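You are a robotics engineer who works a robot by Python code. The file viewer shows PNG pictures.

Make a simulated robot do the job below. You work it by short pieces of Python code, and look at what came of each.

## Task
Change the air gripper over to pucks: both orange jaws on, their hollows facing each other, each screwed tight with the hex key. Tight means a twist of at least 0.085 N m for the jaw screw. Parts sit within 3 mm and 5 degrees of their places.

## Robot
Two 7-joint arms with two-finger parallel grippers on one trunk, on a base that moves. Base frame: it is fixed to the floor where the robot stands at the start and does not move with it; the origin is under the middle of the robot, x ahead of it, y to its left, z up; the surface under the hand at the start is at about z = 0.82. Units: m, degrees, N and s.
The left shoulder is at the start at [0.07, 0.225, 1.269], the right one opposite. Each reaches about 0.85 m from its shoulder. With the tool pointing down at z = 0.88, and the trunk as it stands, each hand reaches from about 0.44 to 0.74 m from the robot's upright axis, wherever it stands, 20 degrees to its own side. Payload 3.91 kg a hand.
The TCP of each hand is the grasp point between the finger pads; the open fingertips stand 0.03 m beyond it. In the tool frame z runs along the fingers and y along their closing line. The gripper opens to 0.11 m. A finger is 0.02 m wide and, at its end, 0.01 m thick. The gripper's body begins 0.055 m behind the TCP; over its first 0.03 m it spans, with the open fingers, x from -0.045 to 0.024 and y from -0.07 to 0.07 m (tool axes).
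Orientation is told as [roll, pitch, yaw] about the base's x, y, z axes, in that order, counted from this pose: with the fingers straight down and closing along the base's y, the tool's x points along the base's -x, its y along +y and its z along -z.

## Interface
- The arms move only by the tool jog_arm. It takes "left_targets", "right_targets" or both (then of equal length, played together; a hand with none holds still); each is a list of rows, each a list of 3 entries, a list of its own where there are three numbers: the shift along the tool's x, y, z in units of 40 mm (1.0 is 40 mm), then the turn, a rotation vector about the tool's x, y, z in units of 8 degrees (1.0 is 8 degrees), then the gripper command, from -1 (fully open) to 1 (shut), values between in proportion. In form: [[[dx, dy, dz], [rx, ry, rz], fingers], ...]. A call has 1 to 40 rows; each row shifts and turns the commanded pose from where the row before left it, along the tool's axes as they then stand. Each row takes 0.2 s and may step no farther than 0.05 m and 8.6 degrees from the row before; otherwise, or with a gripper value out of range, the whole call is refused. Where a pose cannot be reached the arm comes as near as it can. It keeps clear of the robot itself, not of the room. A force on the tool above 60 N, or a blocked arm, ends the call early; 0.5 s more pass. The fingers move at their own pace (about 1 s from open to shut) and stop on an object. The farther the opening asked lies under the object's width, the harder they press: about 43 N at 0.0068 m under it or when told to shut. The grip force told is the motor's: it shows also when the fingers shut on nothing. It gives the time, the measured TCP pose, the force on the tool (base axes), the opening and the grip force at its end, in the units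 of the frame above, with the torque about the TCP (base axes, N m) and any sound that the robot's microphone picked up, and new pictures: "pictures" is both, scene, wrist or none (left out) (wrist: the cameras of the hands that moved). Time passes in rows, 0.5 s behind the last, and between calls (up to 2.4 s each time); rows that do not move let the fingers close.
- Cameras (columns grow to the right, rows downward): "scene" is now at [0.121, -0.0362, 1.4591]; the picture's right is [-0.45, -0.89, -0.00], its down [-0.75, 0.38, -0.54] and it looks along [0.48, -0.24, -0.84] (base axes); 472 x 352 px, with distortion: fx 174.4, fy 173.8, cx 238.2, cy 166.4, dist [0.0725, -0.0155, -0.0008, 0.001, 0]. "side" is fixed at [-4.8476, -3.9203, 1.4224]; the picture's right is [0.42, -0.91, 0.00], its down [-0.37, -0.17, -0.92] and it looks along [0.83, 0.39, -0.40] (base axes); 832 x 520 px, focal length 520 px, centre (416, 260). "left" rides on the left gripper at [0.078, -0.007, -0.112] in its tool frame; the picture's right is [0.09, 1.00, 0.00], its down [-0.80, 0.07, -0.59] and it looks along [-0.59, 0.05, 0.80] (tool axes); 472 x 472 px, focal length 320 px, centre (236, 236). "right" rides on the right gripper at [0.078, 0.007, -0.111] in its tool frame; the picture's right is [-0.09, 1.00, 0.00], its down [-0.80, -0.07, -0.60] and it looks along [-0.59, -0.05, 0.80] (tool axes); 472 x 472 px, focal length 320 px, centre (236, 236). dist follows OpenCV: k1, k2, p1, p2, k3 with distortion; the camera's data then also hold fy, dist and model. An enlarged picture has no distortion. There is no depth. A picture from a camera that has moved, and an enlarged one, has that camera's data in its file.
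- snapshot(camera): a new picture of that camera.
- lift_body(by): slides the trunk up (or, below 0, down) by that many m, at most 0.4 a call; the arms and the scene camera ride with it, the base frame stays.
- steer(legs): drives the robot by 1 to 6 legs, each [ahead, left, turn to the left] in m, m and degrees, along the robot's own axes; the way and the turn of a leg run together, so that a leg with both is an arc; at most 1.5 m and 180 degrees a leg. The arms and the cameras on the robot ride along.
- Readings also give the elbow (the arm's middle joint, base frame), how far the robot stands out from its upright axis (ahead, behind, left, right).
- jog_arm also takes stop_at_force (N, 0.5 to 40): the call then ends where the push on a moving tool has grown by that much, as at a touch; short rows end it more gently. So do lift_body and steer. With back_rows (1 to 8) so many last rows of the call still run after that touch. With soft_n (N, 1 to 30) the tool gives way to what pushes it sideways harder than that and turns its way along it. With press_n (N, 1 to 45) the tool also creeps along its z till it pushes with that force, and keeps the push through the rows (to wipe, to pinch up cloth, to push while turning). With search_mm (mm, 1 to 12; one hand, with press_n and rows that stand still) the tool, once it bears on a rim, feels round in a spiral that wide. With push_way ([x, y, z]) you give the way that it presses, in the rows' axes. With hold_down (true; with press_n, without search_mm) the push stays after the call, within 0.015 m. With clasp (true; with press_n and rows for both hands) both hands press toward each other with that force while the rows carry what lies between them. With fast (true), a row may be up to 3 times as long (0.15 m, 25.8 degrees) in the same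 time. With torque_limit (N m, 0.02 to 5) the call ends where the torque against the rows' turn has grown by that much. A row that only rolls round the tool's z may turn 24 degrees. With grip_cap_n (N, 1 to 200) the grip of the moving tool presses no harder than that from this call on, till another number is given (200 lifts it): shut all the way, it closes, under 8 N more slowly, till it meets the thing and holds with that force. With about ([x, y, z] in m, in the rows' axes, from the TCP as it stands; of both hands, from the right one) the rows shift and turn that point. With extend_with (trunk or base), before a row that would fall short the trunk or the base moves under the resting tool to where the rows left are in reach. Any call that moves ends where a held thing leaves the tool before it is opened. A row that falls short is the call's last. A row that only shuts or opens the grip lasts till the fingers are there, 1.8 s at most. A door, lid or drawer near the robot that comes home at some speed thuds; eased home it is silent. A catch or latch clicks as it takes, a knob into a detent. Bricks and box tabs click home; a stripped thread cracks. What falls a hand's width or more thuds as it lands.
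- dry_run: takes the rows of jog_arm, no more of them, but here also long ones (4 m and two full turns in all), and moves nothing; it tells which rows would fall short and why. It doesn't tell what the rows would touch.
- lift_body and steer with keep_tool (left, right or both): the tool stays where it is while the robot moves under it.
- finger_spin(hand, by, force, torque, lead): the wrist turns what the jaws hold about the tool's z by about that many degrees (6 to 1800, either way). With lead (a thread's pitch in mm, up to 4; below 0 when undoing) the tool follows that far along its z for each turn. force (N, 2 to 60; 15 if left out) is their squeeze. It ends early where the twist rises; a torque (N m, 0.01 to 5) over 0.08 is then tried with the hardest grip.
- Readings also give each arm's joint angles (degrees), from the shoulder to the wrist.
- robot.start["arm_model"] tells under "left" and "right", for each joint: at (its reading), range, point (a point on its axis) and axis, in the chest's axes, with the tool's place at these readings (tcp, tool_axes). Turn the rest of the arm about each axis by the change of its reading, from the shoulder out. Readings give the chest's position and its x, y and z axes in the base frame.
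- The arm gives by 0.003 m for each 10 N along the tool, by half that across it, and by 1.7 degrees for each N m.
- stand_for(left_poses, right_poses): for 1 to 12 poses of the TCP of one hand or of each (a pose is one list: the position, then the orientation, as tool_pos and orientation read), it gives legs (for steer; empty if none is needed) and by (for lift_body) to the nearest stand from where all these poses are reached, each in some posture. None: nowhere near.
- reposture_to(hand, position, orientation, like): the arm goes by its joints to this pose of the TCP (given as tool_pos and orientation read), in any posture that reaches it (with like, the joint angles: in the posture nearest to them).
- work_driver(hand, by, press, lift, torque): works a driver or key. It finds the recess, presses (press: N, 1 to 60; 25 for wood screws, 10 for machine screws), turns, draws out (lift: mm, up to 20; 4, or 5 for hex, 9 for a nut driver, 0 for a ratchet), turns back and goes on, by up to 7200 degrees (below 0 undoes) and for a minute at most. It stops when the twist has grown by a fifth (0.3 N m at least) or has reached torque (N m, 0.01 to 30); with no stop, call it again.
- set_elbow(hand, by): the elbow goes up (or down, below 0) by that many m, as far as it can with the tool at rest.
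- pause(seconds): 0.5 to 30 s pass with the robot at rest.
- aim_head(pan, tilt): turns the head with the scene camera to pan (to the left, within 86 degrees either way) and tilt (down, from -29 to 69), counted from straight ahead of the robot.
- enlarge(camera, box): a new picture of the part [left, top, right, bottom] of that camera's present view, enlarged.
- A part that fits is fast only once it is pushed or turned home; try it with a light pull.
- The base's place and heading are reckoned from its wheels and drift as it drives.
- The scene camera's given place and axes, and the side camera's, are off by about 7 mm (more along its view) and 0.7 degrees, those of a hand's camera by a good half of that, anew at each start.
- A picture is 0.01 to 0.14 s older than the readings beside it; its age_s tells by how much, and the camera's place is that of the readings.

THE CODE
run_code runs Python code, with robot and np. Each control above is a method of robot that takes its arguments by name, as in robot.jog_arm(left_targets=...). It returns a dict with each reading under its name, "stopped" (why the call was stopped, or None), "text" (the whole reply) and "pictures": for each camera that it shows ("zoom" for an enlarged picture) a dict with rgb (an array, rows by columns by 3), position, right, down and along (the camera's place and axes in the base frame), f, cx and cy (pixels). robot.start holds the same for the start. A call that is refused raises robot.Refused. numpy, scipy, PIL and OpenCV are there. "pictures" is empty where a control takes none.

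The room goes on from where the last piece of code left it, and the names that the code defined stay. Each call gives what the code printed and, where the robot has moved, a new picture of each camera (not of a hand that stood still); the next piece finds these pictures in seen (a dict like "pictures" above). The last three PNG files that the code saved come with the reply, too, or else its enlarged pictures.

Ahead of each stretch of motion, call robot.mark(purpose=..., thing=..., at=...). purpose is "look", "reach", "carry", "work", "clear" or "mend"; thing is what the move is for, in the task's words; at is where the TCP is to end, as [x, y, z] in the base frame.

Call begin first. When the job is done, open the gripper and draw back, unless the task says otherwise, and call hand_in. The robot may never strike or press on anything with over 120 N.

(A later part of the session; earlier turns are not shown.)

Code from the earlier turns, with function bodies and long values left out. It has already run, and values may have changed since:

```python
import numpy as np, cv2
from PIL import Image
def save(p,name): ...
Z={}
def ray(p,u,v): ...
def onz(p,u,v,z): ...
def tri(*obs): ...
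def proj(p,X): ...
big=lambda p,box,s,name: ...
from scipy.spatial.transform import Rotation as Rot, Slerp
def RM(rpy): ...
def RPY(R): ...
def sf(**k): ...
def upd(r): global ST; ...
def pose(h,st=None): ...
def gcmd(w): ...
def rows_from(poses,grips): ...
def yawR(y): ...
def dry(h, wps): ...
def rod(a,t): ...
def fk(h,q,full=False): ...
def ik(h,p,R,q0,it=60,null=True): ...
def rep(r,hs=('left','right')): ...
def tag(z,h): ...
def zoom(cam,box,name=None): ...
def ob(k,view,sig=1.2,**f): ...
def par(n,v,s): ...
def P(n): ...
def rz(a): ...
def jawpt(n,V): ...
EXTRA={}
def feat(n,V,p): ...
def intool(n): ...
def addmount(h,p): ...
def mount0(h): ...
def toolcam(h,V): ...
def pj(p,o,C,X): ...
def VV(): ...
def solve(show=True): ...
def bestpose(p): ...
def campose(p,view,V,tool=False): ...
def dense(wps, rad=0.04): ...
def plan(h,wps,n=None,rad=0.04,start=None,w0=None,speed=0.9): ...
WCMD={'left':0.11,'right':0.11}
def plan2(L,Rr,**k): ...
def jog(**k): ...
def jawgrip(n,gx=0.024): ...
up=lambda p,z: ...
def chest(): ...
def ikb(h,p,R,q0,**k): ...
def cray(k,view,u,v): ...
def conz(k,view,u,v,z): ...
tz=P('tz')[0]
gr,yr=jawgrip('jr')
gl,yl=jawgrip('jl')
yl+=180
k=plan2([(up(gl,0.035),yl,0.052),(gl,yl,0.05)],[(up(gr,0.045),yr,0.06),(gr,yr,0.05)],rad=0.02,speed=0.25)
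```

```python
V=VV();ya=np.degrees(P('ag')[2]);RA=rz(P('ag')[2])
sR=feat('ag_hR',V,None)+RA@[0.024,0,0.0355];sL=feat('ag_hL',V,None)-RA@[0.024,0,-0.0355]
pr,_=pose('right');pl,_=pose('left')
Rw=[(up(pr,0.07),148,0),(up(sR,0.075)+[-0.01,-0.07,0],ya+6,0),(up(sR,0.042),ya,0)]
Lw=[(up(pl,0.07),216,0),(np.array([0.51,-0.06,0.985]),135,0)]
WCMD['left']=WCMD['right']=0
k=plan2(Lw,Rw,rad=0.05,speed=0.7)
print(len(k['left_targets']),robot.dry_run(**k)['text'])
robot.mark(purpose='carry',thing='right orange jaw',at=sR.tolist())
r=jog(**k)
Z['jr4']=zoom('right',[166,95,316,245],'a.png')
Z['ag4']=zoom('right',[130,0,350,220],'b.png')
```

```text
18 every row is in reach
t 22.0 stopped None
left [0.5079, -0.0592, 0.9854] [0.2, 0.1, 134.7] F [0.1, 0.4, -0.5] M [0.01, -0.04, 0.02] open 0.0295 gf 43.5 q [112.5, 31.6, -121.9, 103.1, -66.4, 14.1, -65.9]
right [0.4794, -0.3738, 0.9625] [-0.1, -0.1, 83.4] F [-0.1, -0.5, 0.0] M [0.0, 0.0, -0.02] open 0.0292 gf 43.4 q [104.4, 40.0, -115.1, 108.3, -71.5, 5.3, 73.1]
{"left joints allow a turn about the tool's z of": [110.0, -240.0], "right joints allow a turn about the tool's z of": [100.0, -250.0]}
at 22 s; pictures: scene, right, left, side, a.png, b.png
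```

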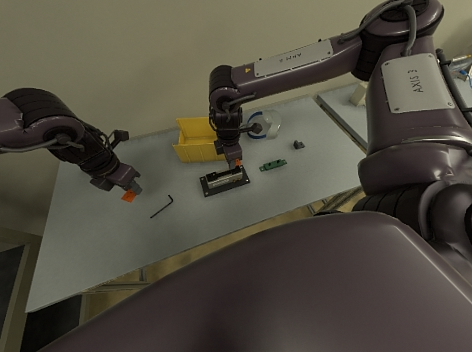

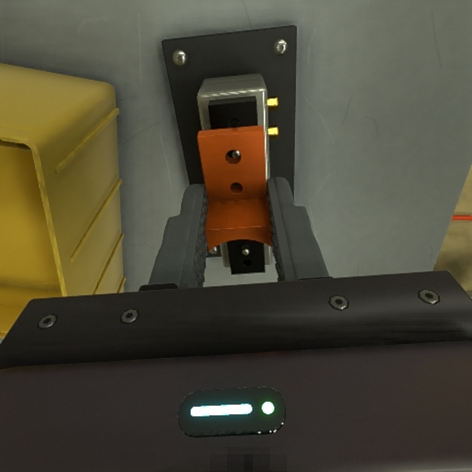

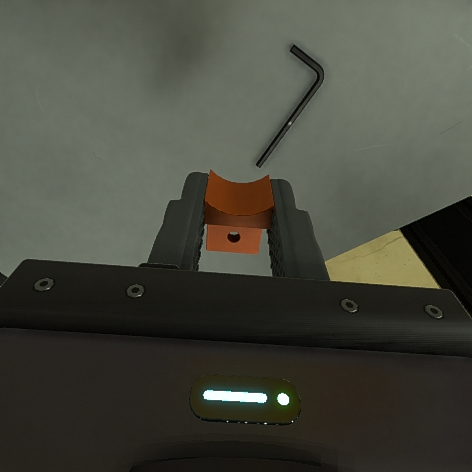

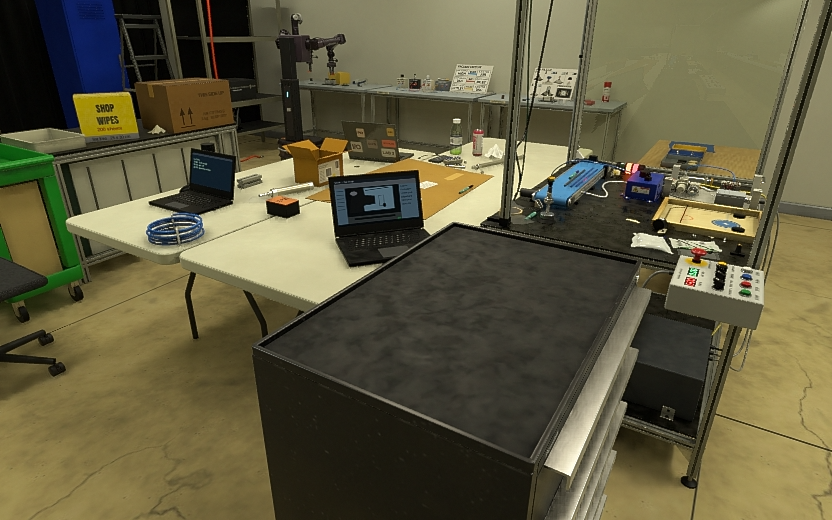

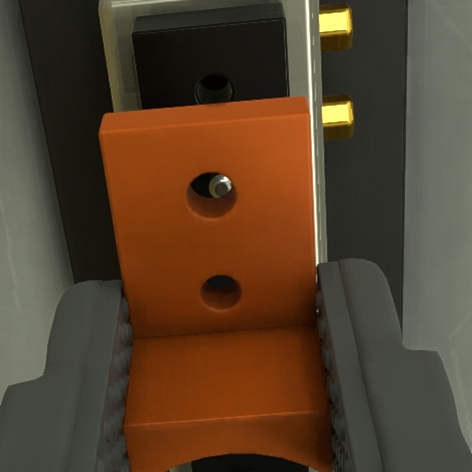

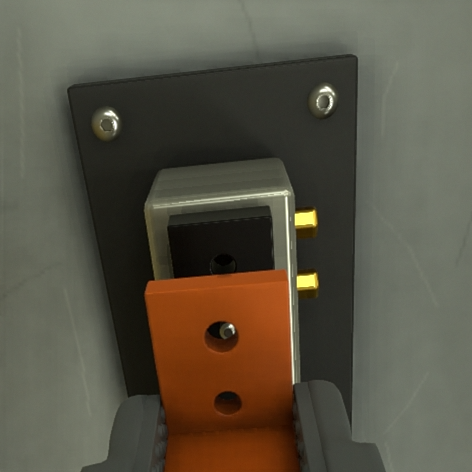

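```python
Z['ag4b']=zoom('right',[193,110,273,190],'a.png')
Z['ag4c']=zoom('right',[203,210,283,290],'b.png')
Z['jl4']=zoom('left',[190,162,290,262],'c.png')
Z['key4']=zoom('left',[220,35,360,175])
```

```text
at 22 s; pictures: a.png, b.png, c.png
```

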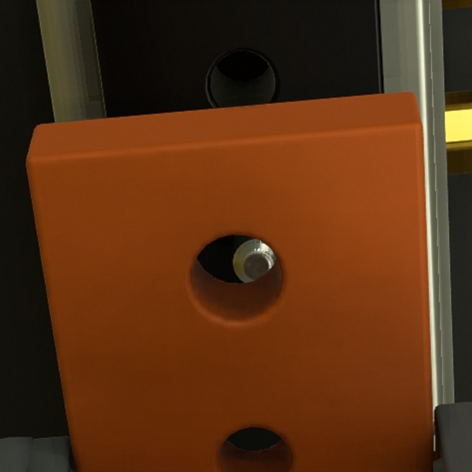

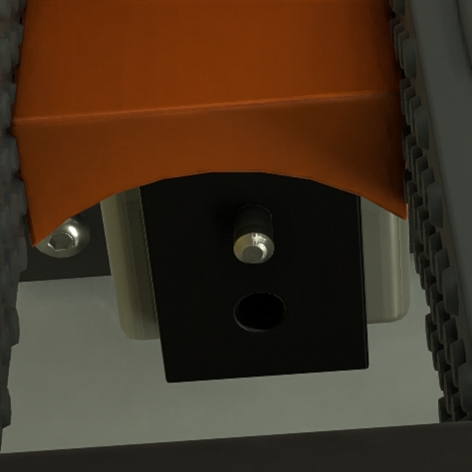

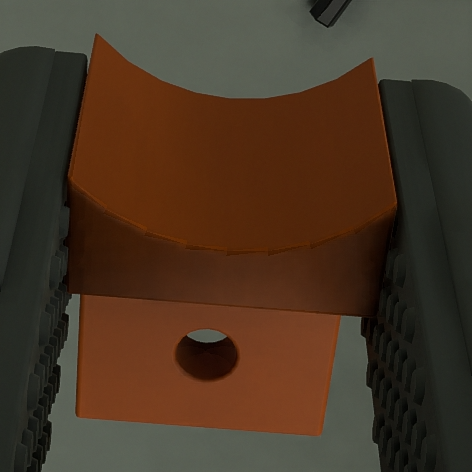

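```python
RJ={'r':np.diag([-1.,1,-1]),'l':np.diag([1.,-1,-1])}
par('tjr',[0.023,0,0.0359,0,0,0],[.003,.0002,.001,.003,.006,.003]);par('tjl',[-0.026,0,0.0355,0,0,0],[.003,.0002,.001,.003,.006,.003])
def tj(s):
    def f(m,V,p): e=V['tj'+s];return e[:3]+Rot.from_rotvec(e[3:]).as_matrix()@RJ[s]@jawpt(m,V)
    return f
EXTRA['tjr']=tj('r');EXTRA['tjl']=tj('l')
ob('jr4','r4',tjr_sh=(212,194.5),tjr_ph=(221.5,292.5),tjr_brT=(99.5,134),tjr_blT=(311,113),ag_hR=(214,89))
ob('ag4b','r4',1.5,tjr_sh=(236,279),tjr_brT=(26,165),tjr_blT=(422,124),ag_hR=(242,82),ag_pR=(257,264))
ob('ag4c','r4',1.5,ag_pL=(253,254),ag_hL=(260,312),tjr_frH=(34,248),tjr_flH=(406,219),tjr_wrH=(12,126),ag_bfL=(62,241))
ob('ag4','r4',ag_bfR=(105,125),ag_bnR=(323,102))
ob('jl4','l4',tjl_sh=(207,354),tjl_blT=(76,417),tjl_brT=(322,436),tjl_wlH=(68,293),tjl_wrH=(377,317),tjl_flH=(68,177),tjl_frH=(397,206),tjl_fl0=(96,33),tjl_fr0=(373,57))
solve()
def viewtool(k,view):
    p=Z[k];V=VV();o,C=campose(p,view,V);om,Cm=toolcam(p['hand'],V);R=C@Cm.T;return o-R@om,R
def jawtarget(s):
    V=VV();e=V['tj'+s];Rt=Rot.from_rotvec(e[3:]).as_matrix()@RJ[s]
    Rw=rz(V['ag'][2]+(0 if s=='r' else np.pi));ow=feat('ag_hR' if s=='r' else 'ag_hL',V,None)
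    R=Rw@Rt.T;return ow-R@e[:3],R
tp,tR=viewtool('jr4','r4');gp,gR=jawtarget('r')
print(tp,RPY(tR),gp,RPY(gR),'rel',tR.T@(gp-tp),Rot.from_matrix(tR.T@gR).as_rotvec(degrees=True))
save(Z['key4'],'a.png')
```

```text
cam_left [ 0.0005  0.0019 -0.0022  0.0092 -0.0123 -0.005 ] +- [0.0003 0.0006 0.0007 0.0021 0.0017 0.0013]
cam_right [-0.0035 -0.0023 -0.0044  0.0019  0.0034  0.0049] +- [0.0003 0.0006 0.0007 0.0019 0.0015 0.0011]
cam_scene [ 0.0054 -0.0024  0.0004  0.0067 -0.0061 -0.0021] +- [0.0013 0.0025 0.0009 0.0035 0.0019 0.0014]
drift [-0.0007 -0.0012 -0.0001] +- [0.0007 0.0009 0.0014]
tz [0.8182] +- [0.0007]
ag [ 0.4829 -0.3443  1.4577  0.0675] +- [0.0003 0.0003 0.0014 0.0005]
agd [0.0541 0.038  0.0067 0.0841 0.034  0.0115] +- [0.0001 0.0001 0.0002 0.0001 0.0001 0.0006]
ho [ 0.4583 -0.5628  1.4552] +- [0.0003 0.0003 0.0034]
hod [0.0201 0.024  0.052  0.0049] +- [0.0002 0.0005 0.0002 0.0005]
jd [0.0148 0.0107 0.0232 0.0354 0.0075 0.0316] +- [0.     0.0001 0.0001 0.0001 0.0002 0.0002]
jr [ 0.3895 -0.7427  2.6486] +- [0.0003 0.0003 0.0024]
jl [0.5241 0.1449 0.714 ] +- [0.0004 0.0004 0.0033]
fin [0.0097 0.0006 0.0313] +- [0.0001 0.0002 0.0007]
key [ 0.4904 -0.1336  1.8763  0.0925  0.0326] +- [0.0193 0.0009 0.1965 0.0064 0.0182]
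tjr [ 0.0243  0.0001  0.0345  0.0001  0.005  -0.0009] +- [0.0003 0.0001 0.0007 0.0027 0.006  0.0021]
tjl [-0.0252  0.0001  0.0352 -0.0004 -0.0075  0.    ] +- [0.0004 0.0001 0.0007 0.0022 0.0036 0.0019]
rms 0.5751004107631497
[ 0.48   -0.374   0.9618] [-0.0839  0.106  83.3804] [ 0.4797 -0.374   0.9203] [ 0.0061 -0.2892 83.4707] rel [0.     0.0004 0.0414] [-0.0901 -0.3953 -0.09  ]
at 22 s; pictures: a.png
```

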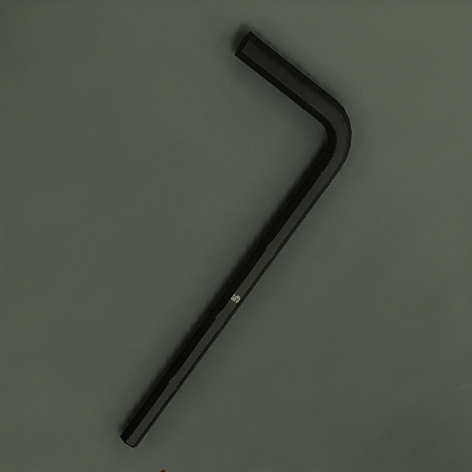

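```python
def relrows(d,w=(0,0,0),n=1,g=1.0): return [[[float(x)/0.04/n for x in d],[float(x)/8/n for x in w],float(g)] for _ in range(n)]
robot.mark(purpose='carry',thing='right orange jaw',at=gp.tolist())
rows=relrows([0,0.0004,0.028],[0,-0.2,-0.09],4)+relrows([0,0,0.016],n=7)
r=jog(right_targets=rows,stop_at_force=8)
Z['jr5']=zoom('right',[166,95,316,245],'a.png')
Z['ag5']=zoom('right',[203,210,283,290],'b.png')
Z['ag5s']=zoom('scene',[205,148,257,187],'c.png')
```

```text
t 24.8 stopped None
right [0.4796, -0.3734, 0.9205] [-0.1, 0.0, 83.5] F [-3.2, -1.7, 6.4] M [-0.11, 0.06, -0.02] open 0.0292 gf 42.8 q [99.2, 38.5, -116.9, 105.0, -67.7, 1.4, 71.5]
{"right joints allow a turn about the tool's z of": [100.0, -250.0]}
at 25 s; pictures: scene, right, side, a.png, b.png, c.png
```

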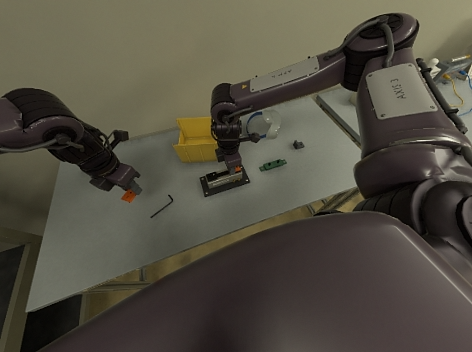

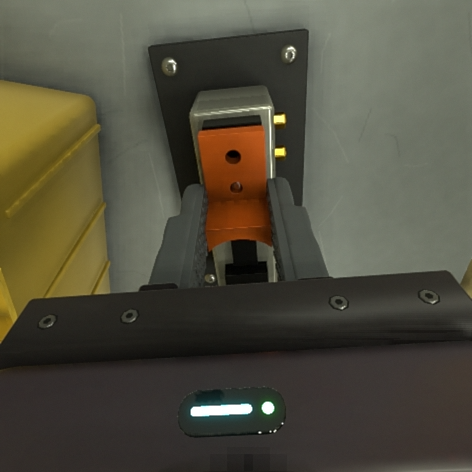

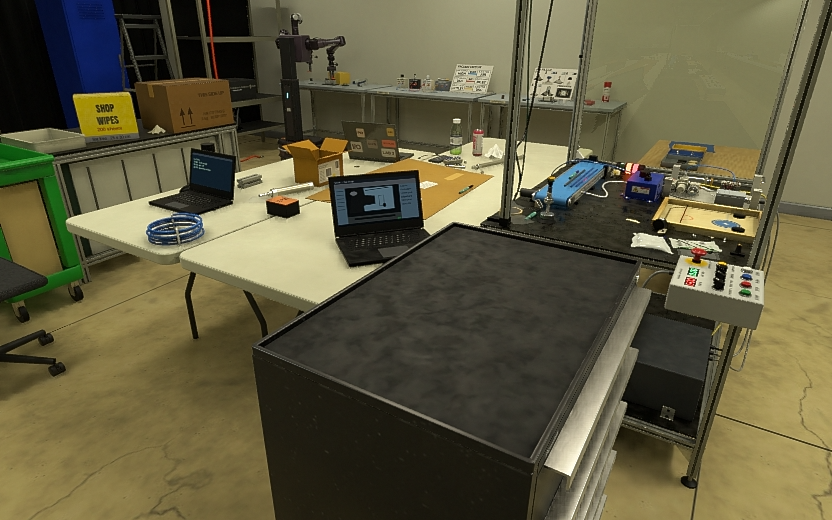

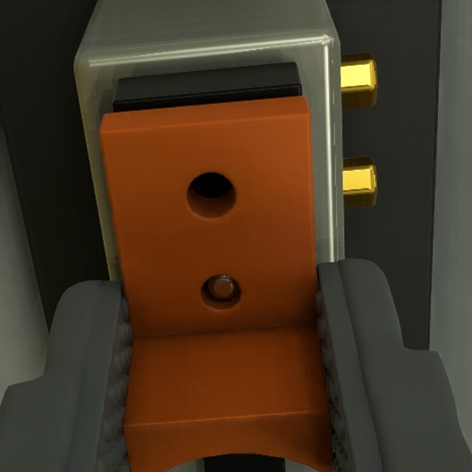

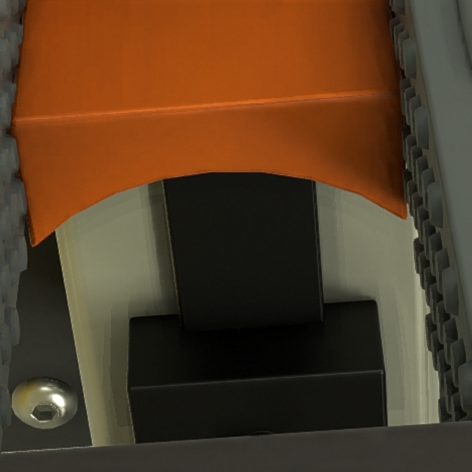

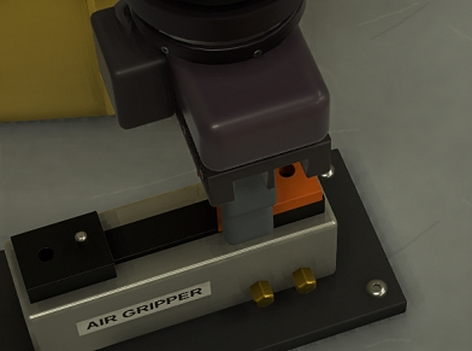

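```python
def bright(p,name,g=0.5,s=2,box=None):
    a=(np.asarray(p['rgb'])/255.)**g*255;im=Image.fromarray(a.astype('uint8'))
    if box: im=im.crop(box)
    im.resize((im.width*s,im.height*s),Image.BICUBIC).save(name)
Z['jr5b']=zoom('right',[193,110,273,190]);bright(Z['jr5b'],'a.png')
Z['ag5b']=zoom('right',[150,20,320,190],'b.png')
```

```text
at 25 s; pictures: a.png, b.png
```

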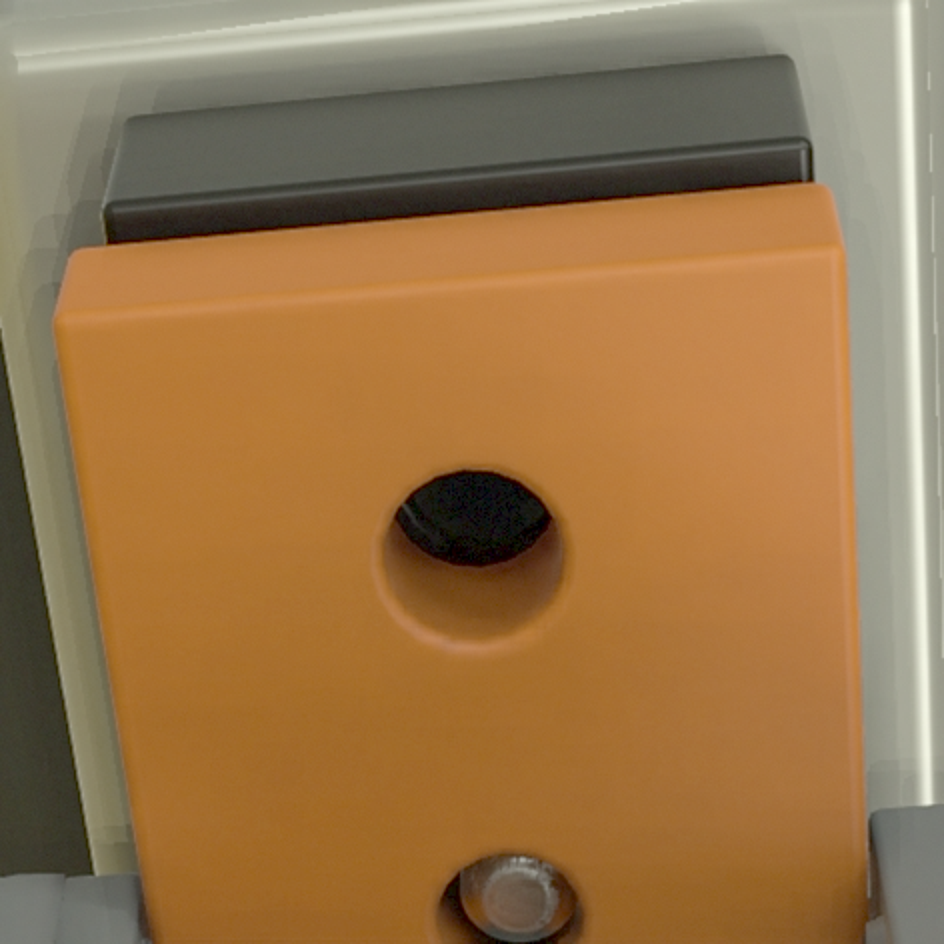

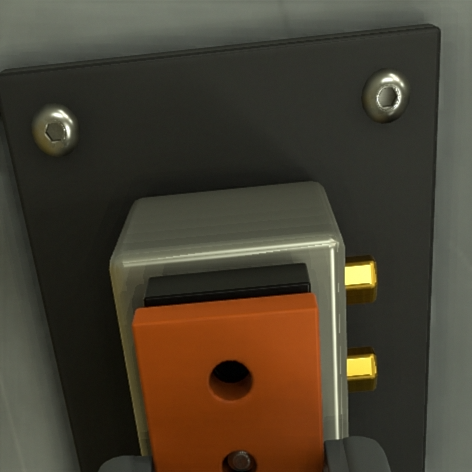

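```python
ob('ag5b','r5',ag_bfR=(55,131),ag_bnR=(387,97))
ob('jr5b','r5',2,ag_pR=(260,448))
ob('key4','l4',2,key_L=(129,440),key_S=(243,43))
solve(False)
V=VV();print(viewtool('jr5b','r5')[0],jawtarget('r')[0],V['key'])
robot.mark(purpose='clear',thing='right orange jaw',at=up(gp,0.05).tolist())
rows=relrows([0,0.0007,-0.001],n=1)+relrows([0,0,0],n=1)+relrows([0,0,0],g=gcmd(0.044))
r=jog(right_targets=rows)
pr,_=pose('right');scR=feat('ho_sR',V,None);yh=np.degrees(V['ho'][2])
gpl,gRl=jawtarget('l');print(scR,gpl,RPY(gRl))
Rw=[(up(pr,0.05),ya,0.044),(up(scR,0.115)+[0.005,0.06,0],yh,0.035),(up(scR,0.0255+0.03),yh,0.03)]
Lw=[(up(gpl,0.06)+[0.004,0.06,0],ya+6,0),(up(gpl,0.045),ya,0)]
k=plan2(Lw,Rw,rad=0.03,speed=0.55)
print(len(k['left_targets']),robot.dry_run(**k)['text'])
robot.mark(purpose='carry',thing='left orange jaw',at=gpl.tolist())
r=jog(**k)
Z['sc6']=zoom('right',[186,100,286,200],'a.png')
Z['ag6']=zoom('left',[180,80,310,210],'b.png')
Z['ag6s']=zoom('scene',[200,150,252,189],'c.png')
```

```text
rms 0.5760086630646645
[ 0.4801 -0.3732  0.9204] [ 0.4796 -0.3739  0.9203] [ 0.4904 -0.1331  1.8755  0.0922  0.0325]
t 26.3 stopped None
right [0.4801, -0.3735, 0.9194] [0.0, -0.1, 83.5] F [-0.7, -0.1, -0.3] M [-0.03, 0.02, 0.01] open 0.0443 gf 0.0 q [99.0, 38.6, -116.9, 105.2, -67.6, 1.1, 71.6]
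{'left_mean force': [0.13, -0.1, -0.32], 'right_mean force': [-0.54, -0.16, 1.77], "right joints allow a turn about the tool's z of": [100.0, -250.0]}
[ 0.4559 -0.5827  0.842 ] [ 0.4863 -0.3151  0.921 ] [-0.042   0.4201 83.5121]
14 every row is in reach
t 29.7 stopped None
left [0.4872, -0.3144, 0.9647] [-0.2, 0.1, 83.5] F [0.3, -0.3, 0.9] M [0.02, 0.0, 0.01] open 0.0295 gf 43.0 q [107.1, -12.4, -119.6, 75.8, -60.9, 23.7, -96.2]
right [0.4551, -0.584, 0.8963] [0.3, 0.1, 83.5] F [-0.1, -0.9, -0.4] M [-0.01, 0.0, 0.0] open 0.0305 gf 0.0 q [102.3, 68.8, -125.3, 102.2, -66.0, -0.7, 38.3]
{"left joints allow a turn about the tool's z of": [70.0, -280.0], "right joints allow a turn about the tool's z of": [130.0, -210.0]}
at 30 s; pictures: scene, right, left, side, a.png, b.png, c.png
```

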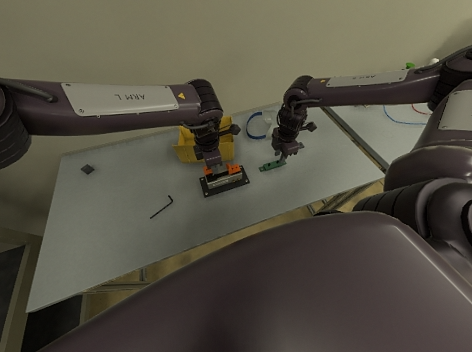

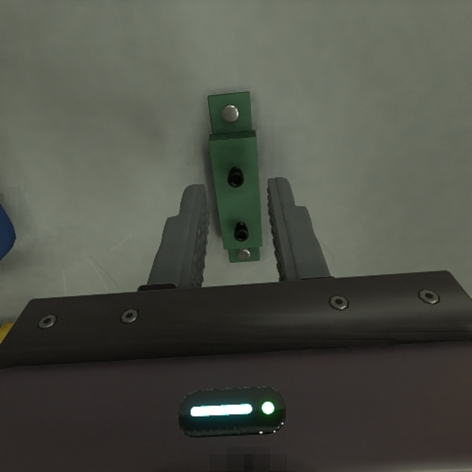

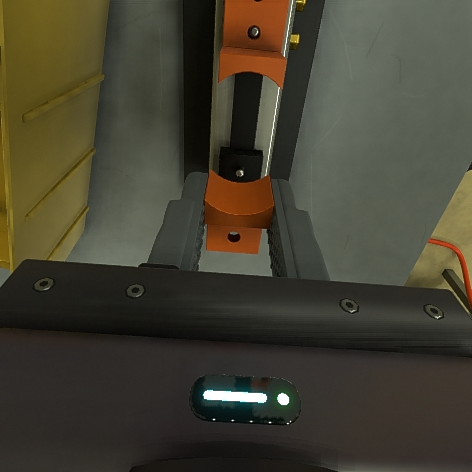

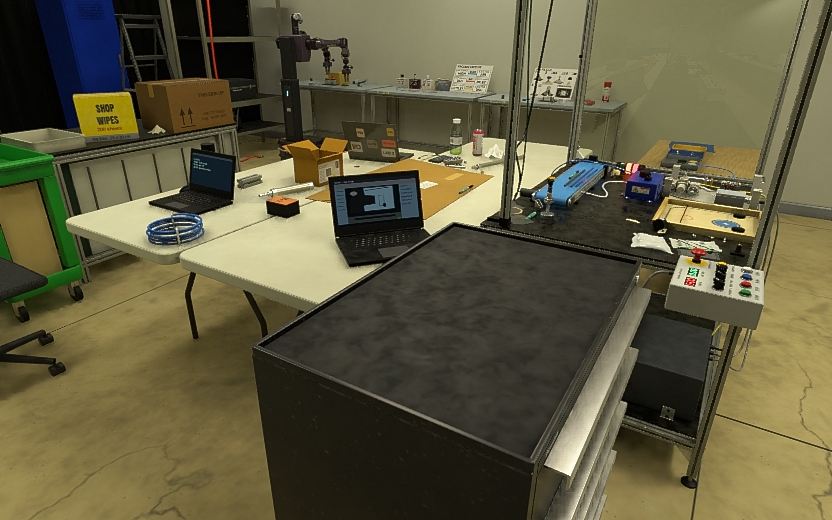

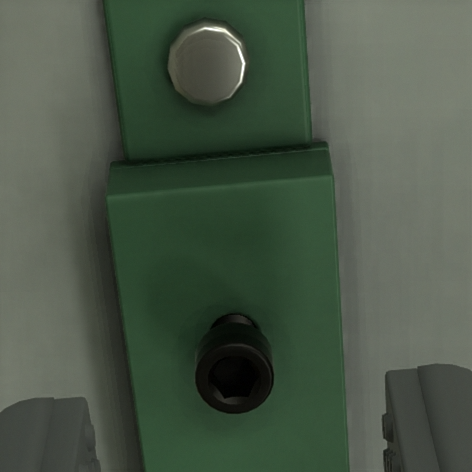

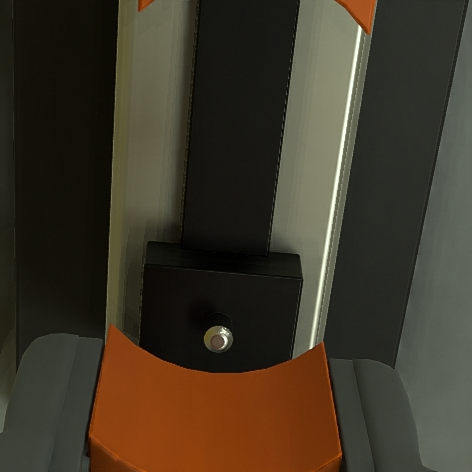

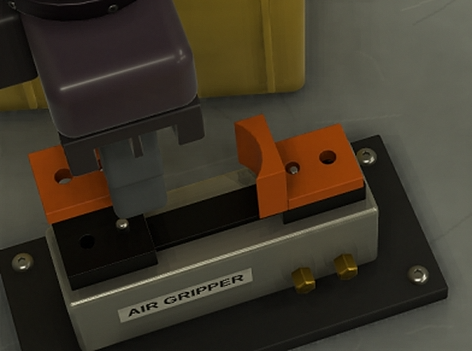

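```python
Z['ag6b']=zoom('left',[205,0,305,100],'a.png')
Z['ag6c']=zoom('left',[200,135,280,215],'b.png')
Z['sc6b']=zoom('right',[198,190,278,270],'c.png')
```

```text
at 30 s; pictures: a.png, b.png, c.png
```

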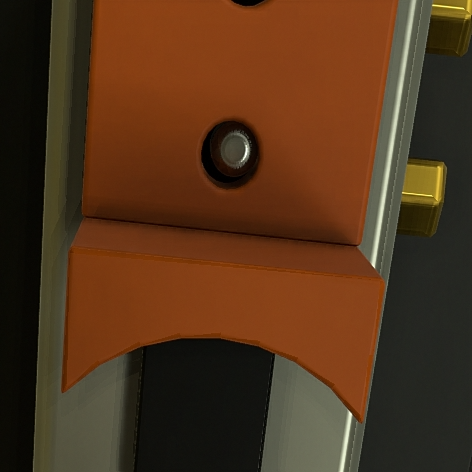

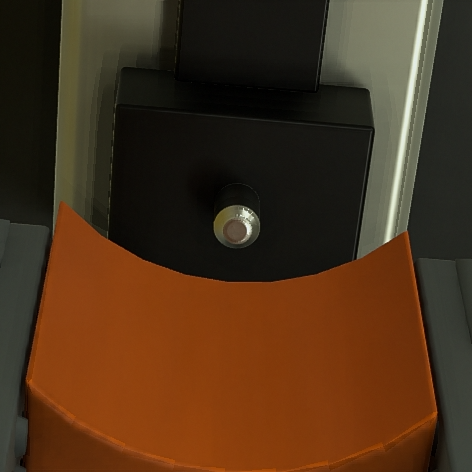

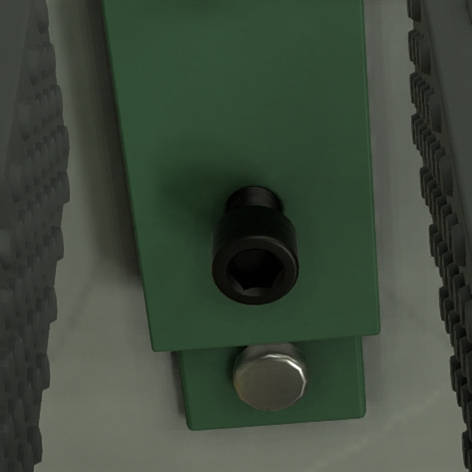

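```python
par('pjr',[0,0,0],[.0006,.0006,.03]);par('pjl',[0,0,0],[.0006,.0006,.03])
def placed(s):
    def f(m,V,p):
        e=V['pj'+s];dp=V['agd'][0]-V['agd'][1];t=V['ag'][2]+(0 if s=='r' else np.pi)
        return feat('ag_hR' if s=='r' else 'ag_hL',V,None)+rz(t)@(np.array([dp+e[0],e[1],0])+rz(e[2])@(jawpt(m,V)-[dp,0,0]))
    return f
EXTRA['pjr']=placed('r');EXTRA['pjl']=placed('l')
ob('ag6b','l6',1.5,ag_pR=(233,150),pjr_ph=(230.5,153),pjr_wrT=(83,216),pjr_wlT=(359,245),pjr_wrH=(69,250),pjr_wlH=(385,279),pjr_frH=(62,393),pjr_flH=(363,424))
ob('ag6c','l6',1.5,ag_pL=(236,232),tjl_fl0=(61,201),tjl_fr0=(408,231),tjl_flH=(26,381),tjl_frH=(438,413))
ob('ag6s','s1',ag_pL=(122,225),ag_hL=(87,241),ag_bfL=(22,262),ag_bfR=(367,156),ag_bnR=(420,274),pjr_sh=(327,157))
ob('sc6','r6',1.5,ho_sR=(234,378),ho_bR=(206,64))
ob('sc6b','r6',1.5,ho_sL=(255,270),ho_bL=(269,382))
solve()
V=VV();tp,tR=viewtool('ag6c','l6');gpl,gRl=jawtarget('l')
dl=tR.T@(gpl-tp);wl=Rot.from_matrix(tR.T@gRl).as_rotvec(degrees=True)
print(tp,RPY(tR),gpl,RPY(gRl),'rel',dl,wl,'world',gpl-tp)
tp2,tR2=viewtool('sc6','r6');print(tp2,RPY(tR2),tR2.T@(feat('ho_sR',V,None)-tp2))
bright(Z['sc6b'],'a.png',0.5,3,(150,150,350,350))
```

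```text
cam_left [ 0.0004  0.0014 -0.0026  0.0072 -0.012  -0.005 ] +- [0.0003 0.0006 0.0007 0.0018 0.0015 0.0012]
cam_right [-0.0035 -0.0023 -0.0047  0.0016  0.0039  0.0051] +- [0.0003 0.0005 0.0006 0.0017 0.0014 0.001 ]
cam_scene [ 0.0054 -0.0015  0.0002  0.0081 -0.0063 -0.0018] +- [0.0012 0.0023 0.0009 0.0032 0.0017 0.0014]
drift [-0.001  -0.0014  0.0003] +- [0.0007 0.0008 0.0013]
tz [0.8182] +- [0.0007]
ag [ 0.4828 -0.3442  1.4576  0.0679] +- [0.0002 0.0002 0.0012 0.0004]
agd [0.0541 0.0381 0.0065 0.0841 0.0339 0.0118] +- [0.0001 0.0001 0.0002 0.0001 0.0001 0.0005]
ho [ 0.4584 -0.5629  1.457 ] +- [0.0002 0.0003 0.0023]
hod [0.0201 0.0239 0.0522 0.0048] +- [0.0001 0.0004 0.0001 0.0004]
jd [0.0148 0.0107 0.0232 0.0355 0.0074 0.0315] +- [0.     0.0001 0.0001 0.0001 0.0002 0.0002]
jr [ 0.3896 -0.743   2.6483] +- [0.0003 0.0003 0.0023]
jl [0.5242 0.145  0.7144] +- [0.0003 0.0004 0.0033]
fin [0.0098 0.0007 0.0315] +- [0.0001 0.0002 0.0008]
key [ 0.4905 -0.1331  1.8762  0.0922  0.0326] +- [0.0193 0.0008 0.197  0.0064 0.0182]
tjr [ 0.0244  0.0001  0.0345  0.0001  0.0049 -0.0008] +- [0.0003 0.0001 0.0007 0.0027 0.006  0.0021]
tjl [-0.0251  0.0001  0.0351 -0.0009 -0.0102 -0.0005] +- [0.0003 0.0001 0.0007 0.002  0.0033 0.0018]
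pjr [ 0.0003 -0.0003  0.0015] +- [0.0001 0.0001 0.0043]
pjl [-0. -0.  0.] +- [0.0006 0.0006 0.03  ]
rms 0.622660681569953
  big ('jl4', 'l4', 'tjl_wlH') [-3.0853 -0.4396]
[ 0.4876 -0.3144  0.9643] [-0.1875  0.056  83.5101] [ 0.4861 -0.315   0.9214] [-0.053   0.5862 83.4871] rel [0.0008 0.0016 0.0429] [-0.1346  0.5302  0.0219] world [-0.0015 -0.0006 -0.0429]
[ 0.4553 -0.5837  0.8968] [ 0.3014  0.164  83.5065] [-0.0012 -0.001   0.0547]
at 30 s; pictures: a.png
```

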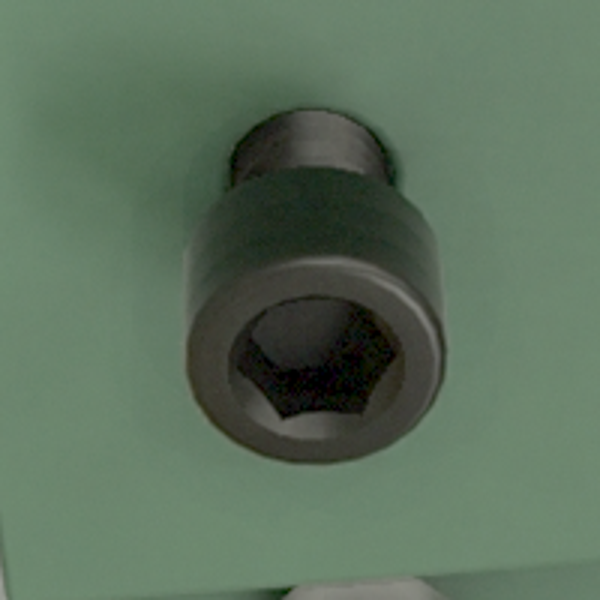

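```python
def relto(d,w,n,g=1.0):
    # straight move by d (start tool axes) with turn w
    Rw=Rot.from_rotvec(w,degrees=True).as_rotvec()
    ps=[(np.array(d)*i/n,Rot.from_rotvec(Rw*i/n).as_matrix()) for i in range(n+1)]
    return rows_from(ps,[g]*n)
Rz_=Rot.from_rotvec(wl,degrees=True).as_matrix()
d1=dl-Rz_@[0,0,0.014]
rows=relto(d1,wl,4)+relrows([0,0,0.0165],n=7)
robot.mark(purpose='carry',thing='left orange jaw',at=gpl.tolist())
r=jog(left_targets=rows,stop_at_force=8)
Z['ag7']=zoom('left',[170,0,330,160],'a.png')
Z['jl7']=zoom('left',[190,162,290,262]);bright(Z['jl7'],'b.png')
Z['ag7s']=zoom('scene',[200,150,252,189],'c.png')
```

```text
t 32.5 stopped None
left [0.4857, -0.3162, 0.9221] [-0.2, 0.2, 83.5] F [0.0, -0.6, 6.6] M [0.0, 0.06, -0.01] open 0.0295 gf 43.3 q [100.8, -13.8, -121.0, 72.2, -60.2, 19.4, -97.9]
{"left joints allow a turn about the tool's z of": [70.0, -280.0]}
at 33 s; pictures: scene, left, side, a.png, b.png, c.png
```

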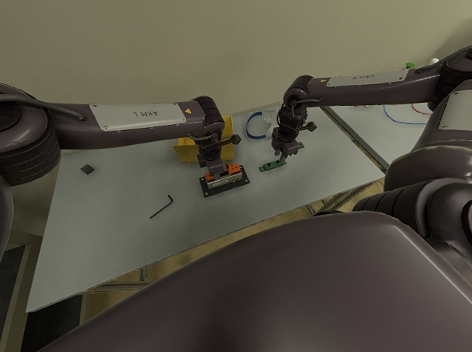

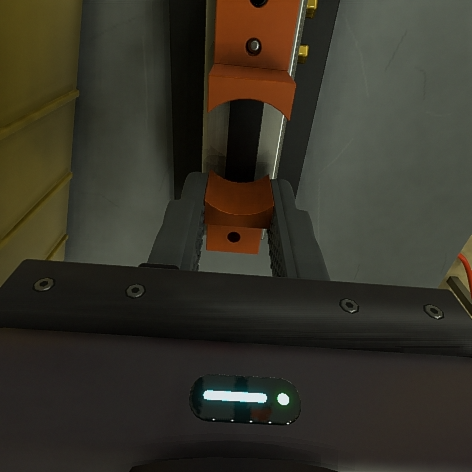

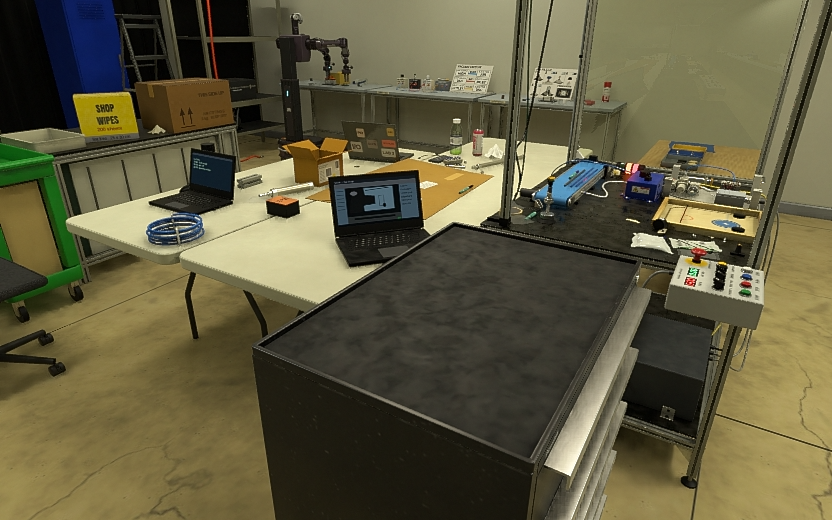

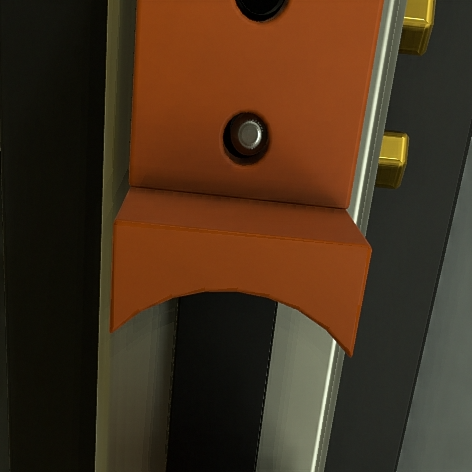

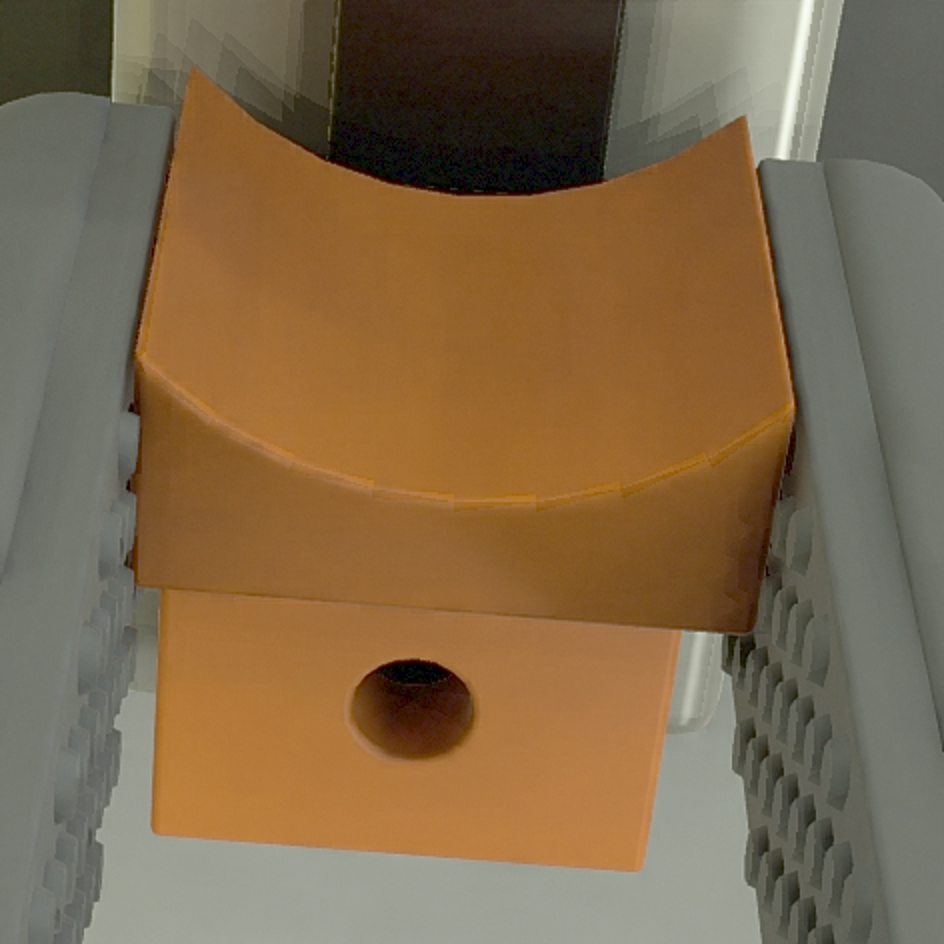

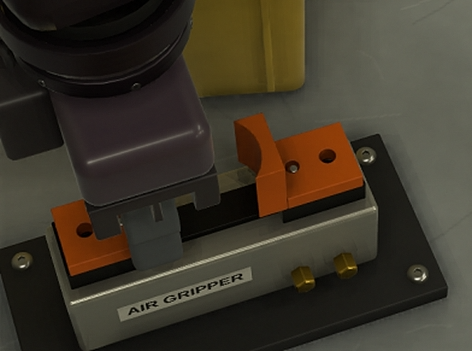

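```python
robot.mark(purpose='clear',thing='left orange jaw',at=up(gpl,0.05).tolist())
r=jog(left_targets=relrows([0,0,-0.001])+relrows([0,0,0],g=gcmd(0.044)))
V=VV();pl,_=pose('left')
kx,ky,kt,kL,kS=V['key'];tz=V['tz'][0]
gk=np.array([kx,ky,tz+0.0312])+rz(kt)@[0.062,0,0];yk=np.degrees(kt)
Lw=[(up(pl,0.06),ya,0.044),(up(gk,0.13)+[0,-0.06,0],yk-6,0.035),(up(gk,0.05),yk,0.03)]
rowsL=plan('left',Lw,rad=0.04,speed=0.55)
gs=feat('ho_sR',V,None)+[0,0,0.025]
rowsR=plan('right',[(up(gs,0.012),yh,0.026),(gs,yh,0.024)],start=viewtool('sc6','r6'),rad=0.01,speed=0.12)
print(len(rowsL),len(rowsR))
n=len(rowsL);rowsR=rowsR+relrows([0,0,0],g=gcmd(0.024))
rowsR+=relrows([0,0,0],n=n-len(rowsR),g=1.0)
robot.mark(purpose='reach',thing='jaw screw',at=gs.tolist())
r=jog(left_targets=rowsL,right_targets=rowsR)
Z['sc8']=zoom('right',[198,140,278,220]);bright(Z['sc8'],'a.png')
Z['key8']=zoom('left',[130,0,380,250],'b.png')
Z['ag8s']=zoom('scene',[200,150,252,189],'c.png')
```

```text
t 33.7 stopped None
left [0.4863, -0.3167, 0.9198] [-0.2, 0.2, 83.5] F [-0.6, 0.0, 0.5] M [0.01, 0.0, 0.02] open 0.0443 gf 0.1 q [100.6, -13.8, -121.1, 72.3, -60.0, 19.2, -97.8]
{"left joints allow a turn about the tool's z of": [70.0, -280.0]}
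15 7
t 37.6 stopped None
left [0.4732, -0.0733, 0.8985] [0.3, 0.1, 107.4] F [0.2, 0.2, -0.5] M [-0.01, 0.02, -0.01] open 0.0303 gf 0.0 q [102.3, 29.2, -125.3, 104.6, -58.9, 3.5, -89.5]
right [0.4562, -0.5845, 0.8684] [-0.3, -0.1, 83.1] F [-0.3, 0.1, 0.0] M [0.01, -0.05, -0.01] open 0.0089 gf 42.2 q [97.1, 67.8, -124.2, 99.9, -61.9, -2.2, 37.5]
{"left joints allow a turn about the tool's z of": [90.0, -270.0], "right joints allow a turn about the tool's z of": [140.0, -210.0]}
at 38 s; pictures: scene, right, left, side, a.png, b.png, c.png
```

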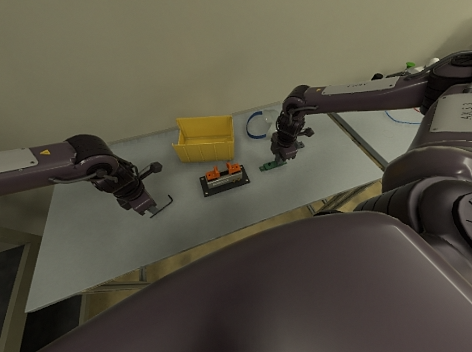

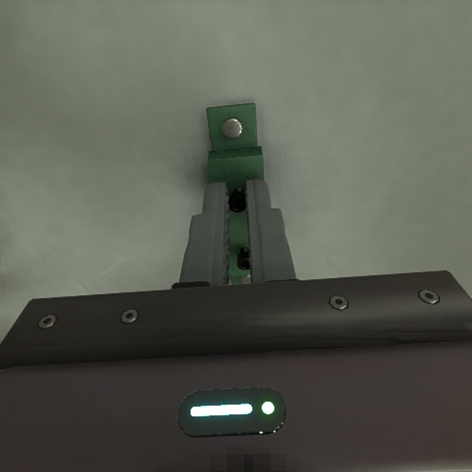

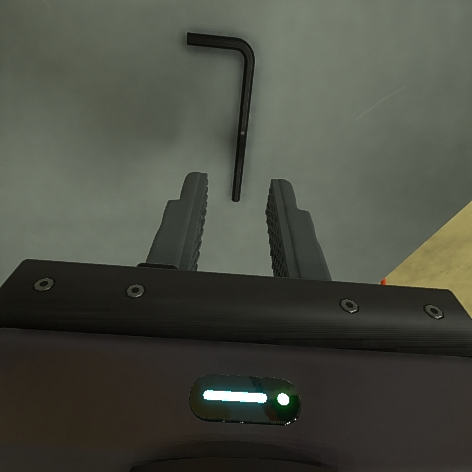

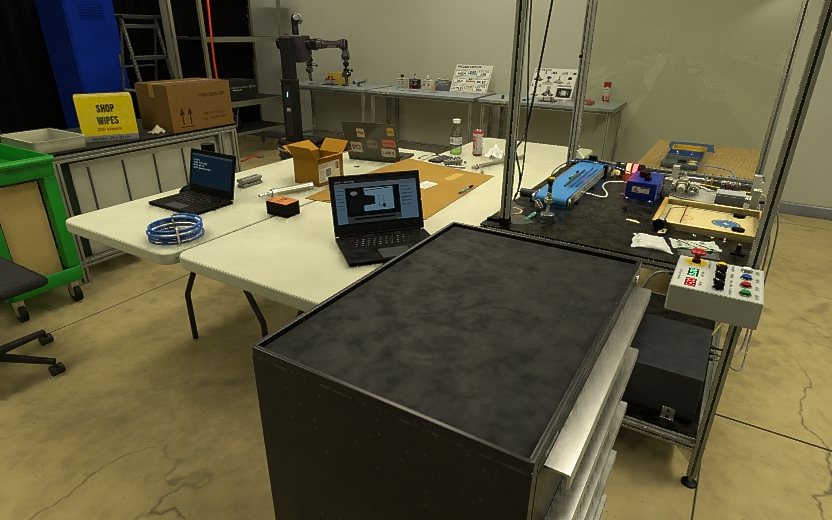

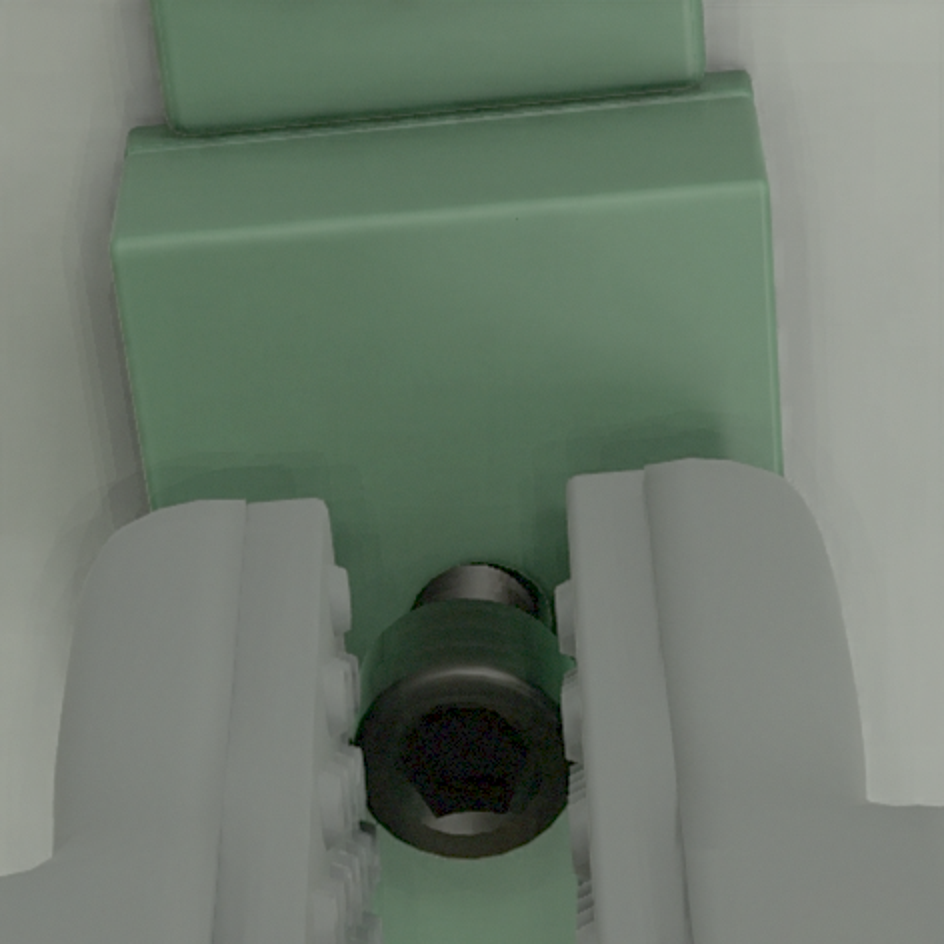

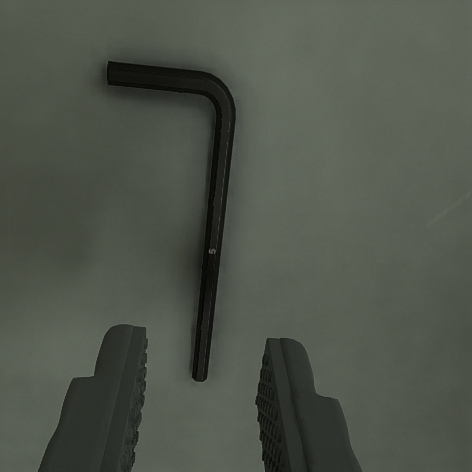

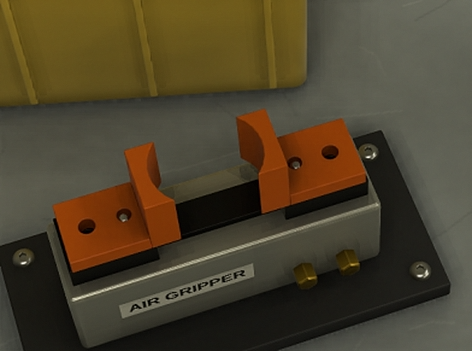

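```python
def tray(k,u,v):
    p=Z[k];o,C=toolcam(p['hand'],VV());d=C@np.array([(u+.5-p['cx'])/p['f'],(v+.5-p['cy'])/p['f'],1]);return o,d/np.linalg.norm(d)
def tplane(k,u,v,ax,val):
    o,d=tray(k,u,v);return o+d*(val-o[ax])/d[ax]
Z['ho8']=zoom('right',[192,90,272,170],'a.png')
for z in(0.0254,0.0264): print(tplane('sc8',231.5,380.5,2,z))
print(viewtool('sc8',None)[0],feat('ho_sR',VV(),None))
```

```text
[-0.0001 -0.0001  0.0254]
[-0.0007 -0.0002  0.0264]
[ 0.4565 -0.5842  0.8686] [ 0.4561 -0.5828  0.8421]
at 38 s; pictures: a.png
```

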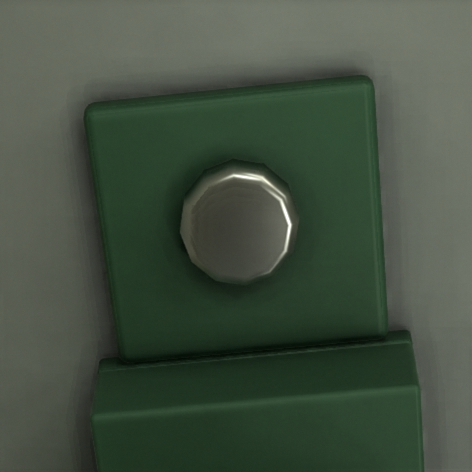

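```python
ob('ho8','r8',2,ho_bR=(236,228))
par('tsc',[-0.0004,0,0.0262],[.002,.0002,.001]);EXTRA['tsc']=lambda m,V,p: V['tsc']
ob('sc8','r8',1.5,tsc_c=(231.5,380.5))
V=VV();hR=feat('pjr_sh',V,None);print(hR)
robot.mark(purpose='carry',thing='jaw screw',at=up(hR,0.04).tolist())
r=jog(right_targets=relrows([0,0,-0.02],n=4),stop_at_force=8)
if r['stopped'] is None:
    pr,_=pose('right');ys=ya+40
    rows=plan('right',[(up(pr,0.05),yh+3,0),(up(hR,0.075)+[-0.005,-0.05,0],ys-8,0),(up(hR,0.058),ys,0)],rad=0.04,speed=0.6)
    print(robot.dry_run(right_targets=rows)['text'])
    r=jog(right_targets=rows)
    Z['sc9']=zoom('right',[198,140,278,220]);bright(Z['sc9'],'a.png')
    Z['ag9']=zoom('right',[130,50,370,290],'b.png')
    Z['ag9s']=zoom('scene',[215,150,259,183],'c.png')
```

```text
[ 0.4771 -0.3976  0.8935]
t 38.8 stopped None
right [0.4557, -0.5819, 0.8866] [-0.4, -0.2, 83.1] F [0.7, 0.3, -0.2] M [0.03, -0.03, 0.0] open 0.0089 gf 42.5 q [99.4, 69.2, -122.8, 101.6, -65.3, -1.7, 37.8]
{"right joints allow a turn about the tool's z of": [130.0, -210.0]}
every row is in reach
t 41.8 stopped None
right [0.4772, -0.3977, 0.9526] [0.1, 0.2, 123.6] F [-0.7, 1.0, 1.4] M [0.01, -0.06, -0.01] open 0.0089 gf 43.2 q [102.3, 44.0, -114.5, 108.5, -72.3, 3.1, 29.4]
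{"right joints allow a turn about the tool's z of": [140.0, -210.0]}
at 42 s; pictures: scene, right, side, a.png, b.png, c.png
```

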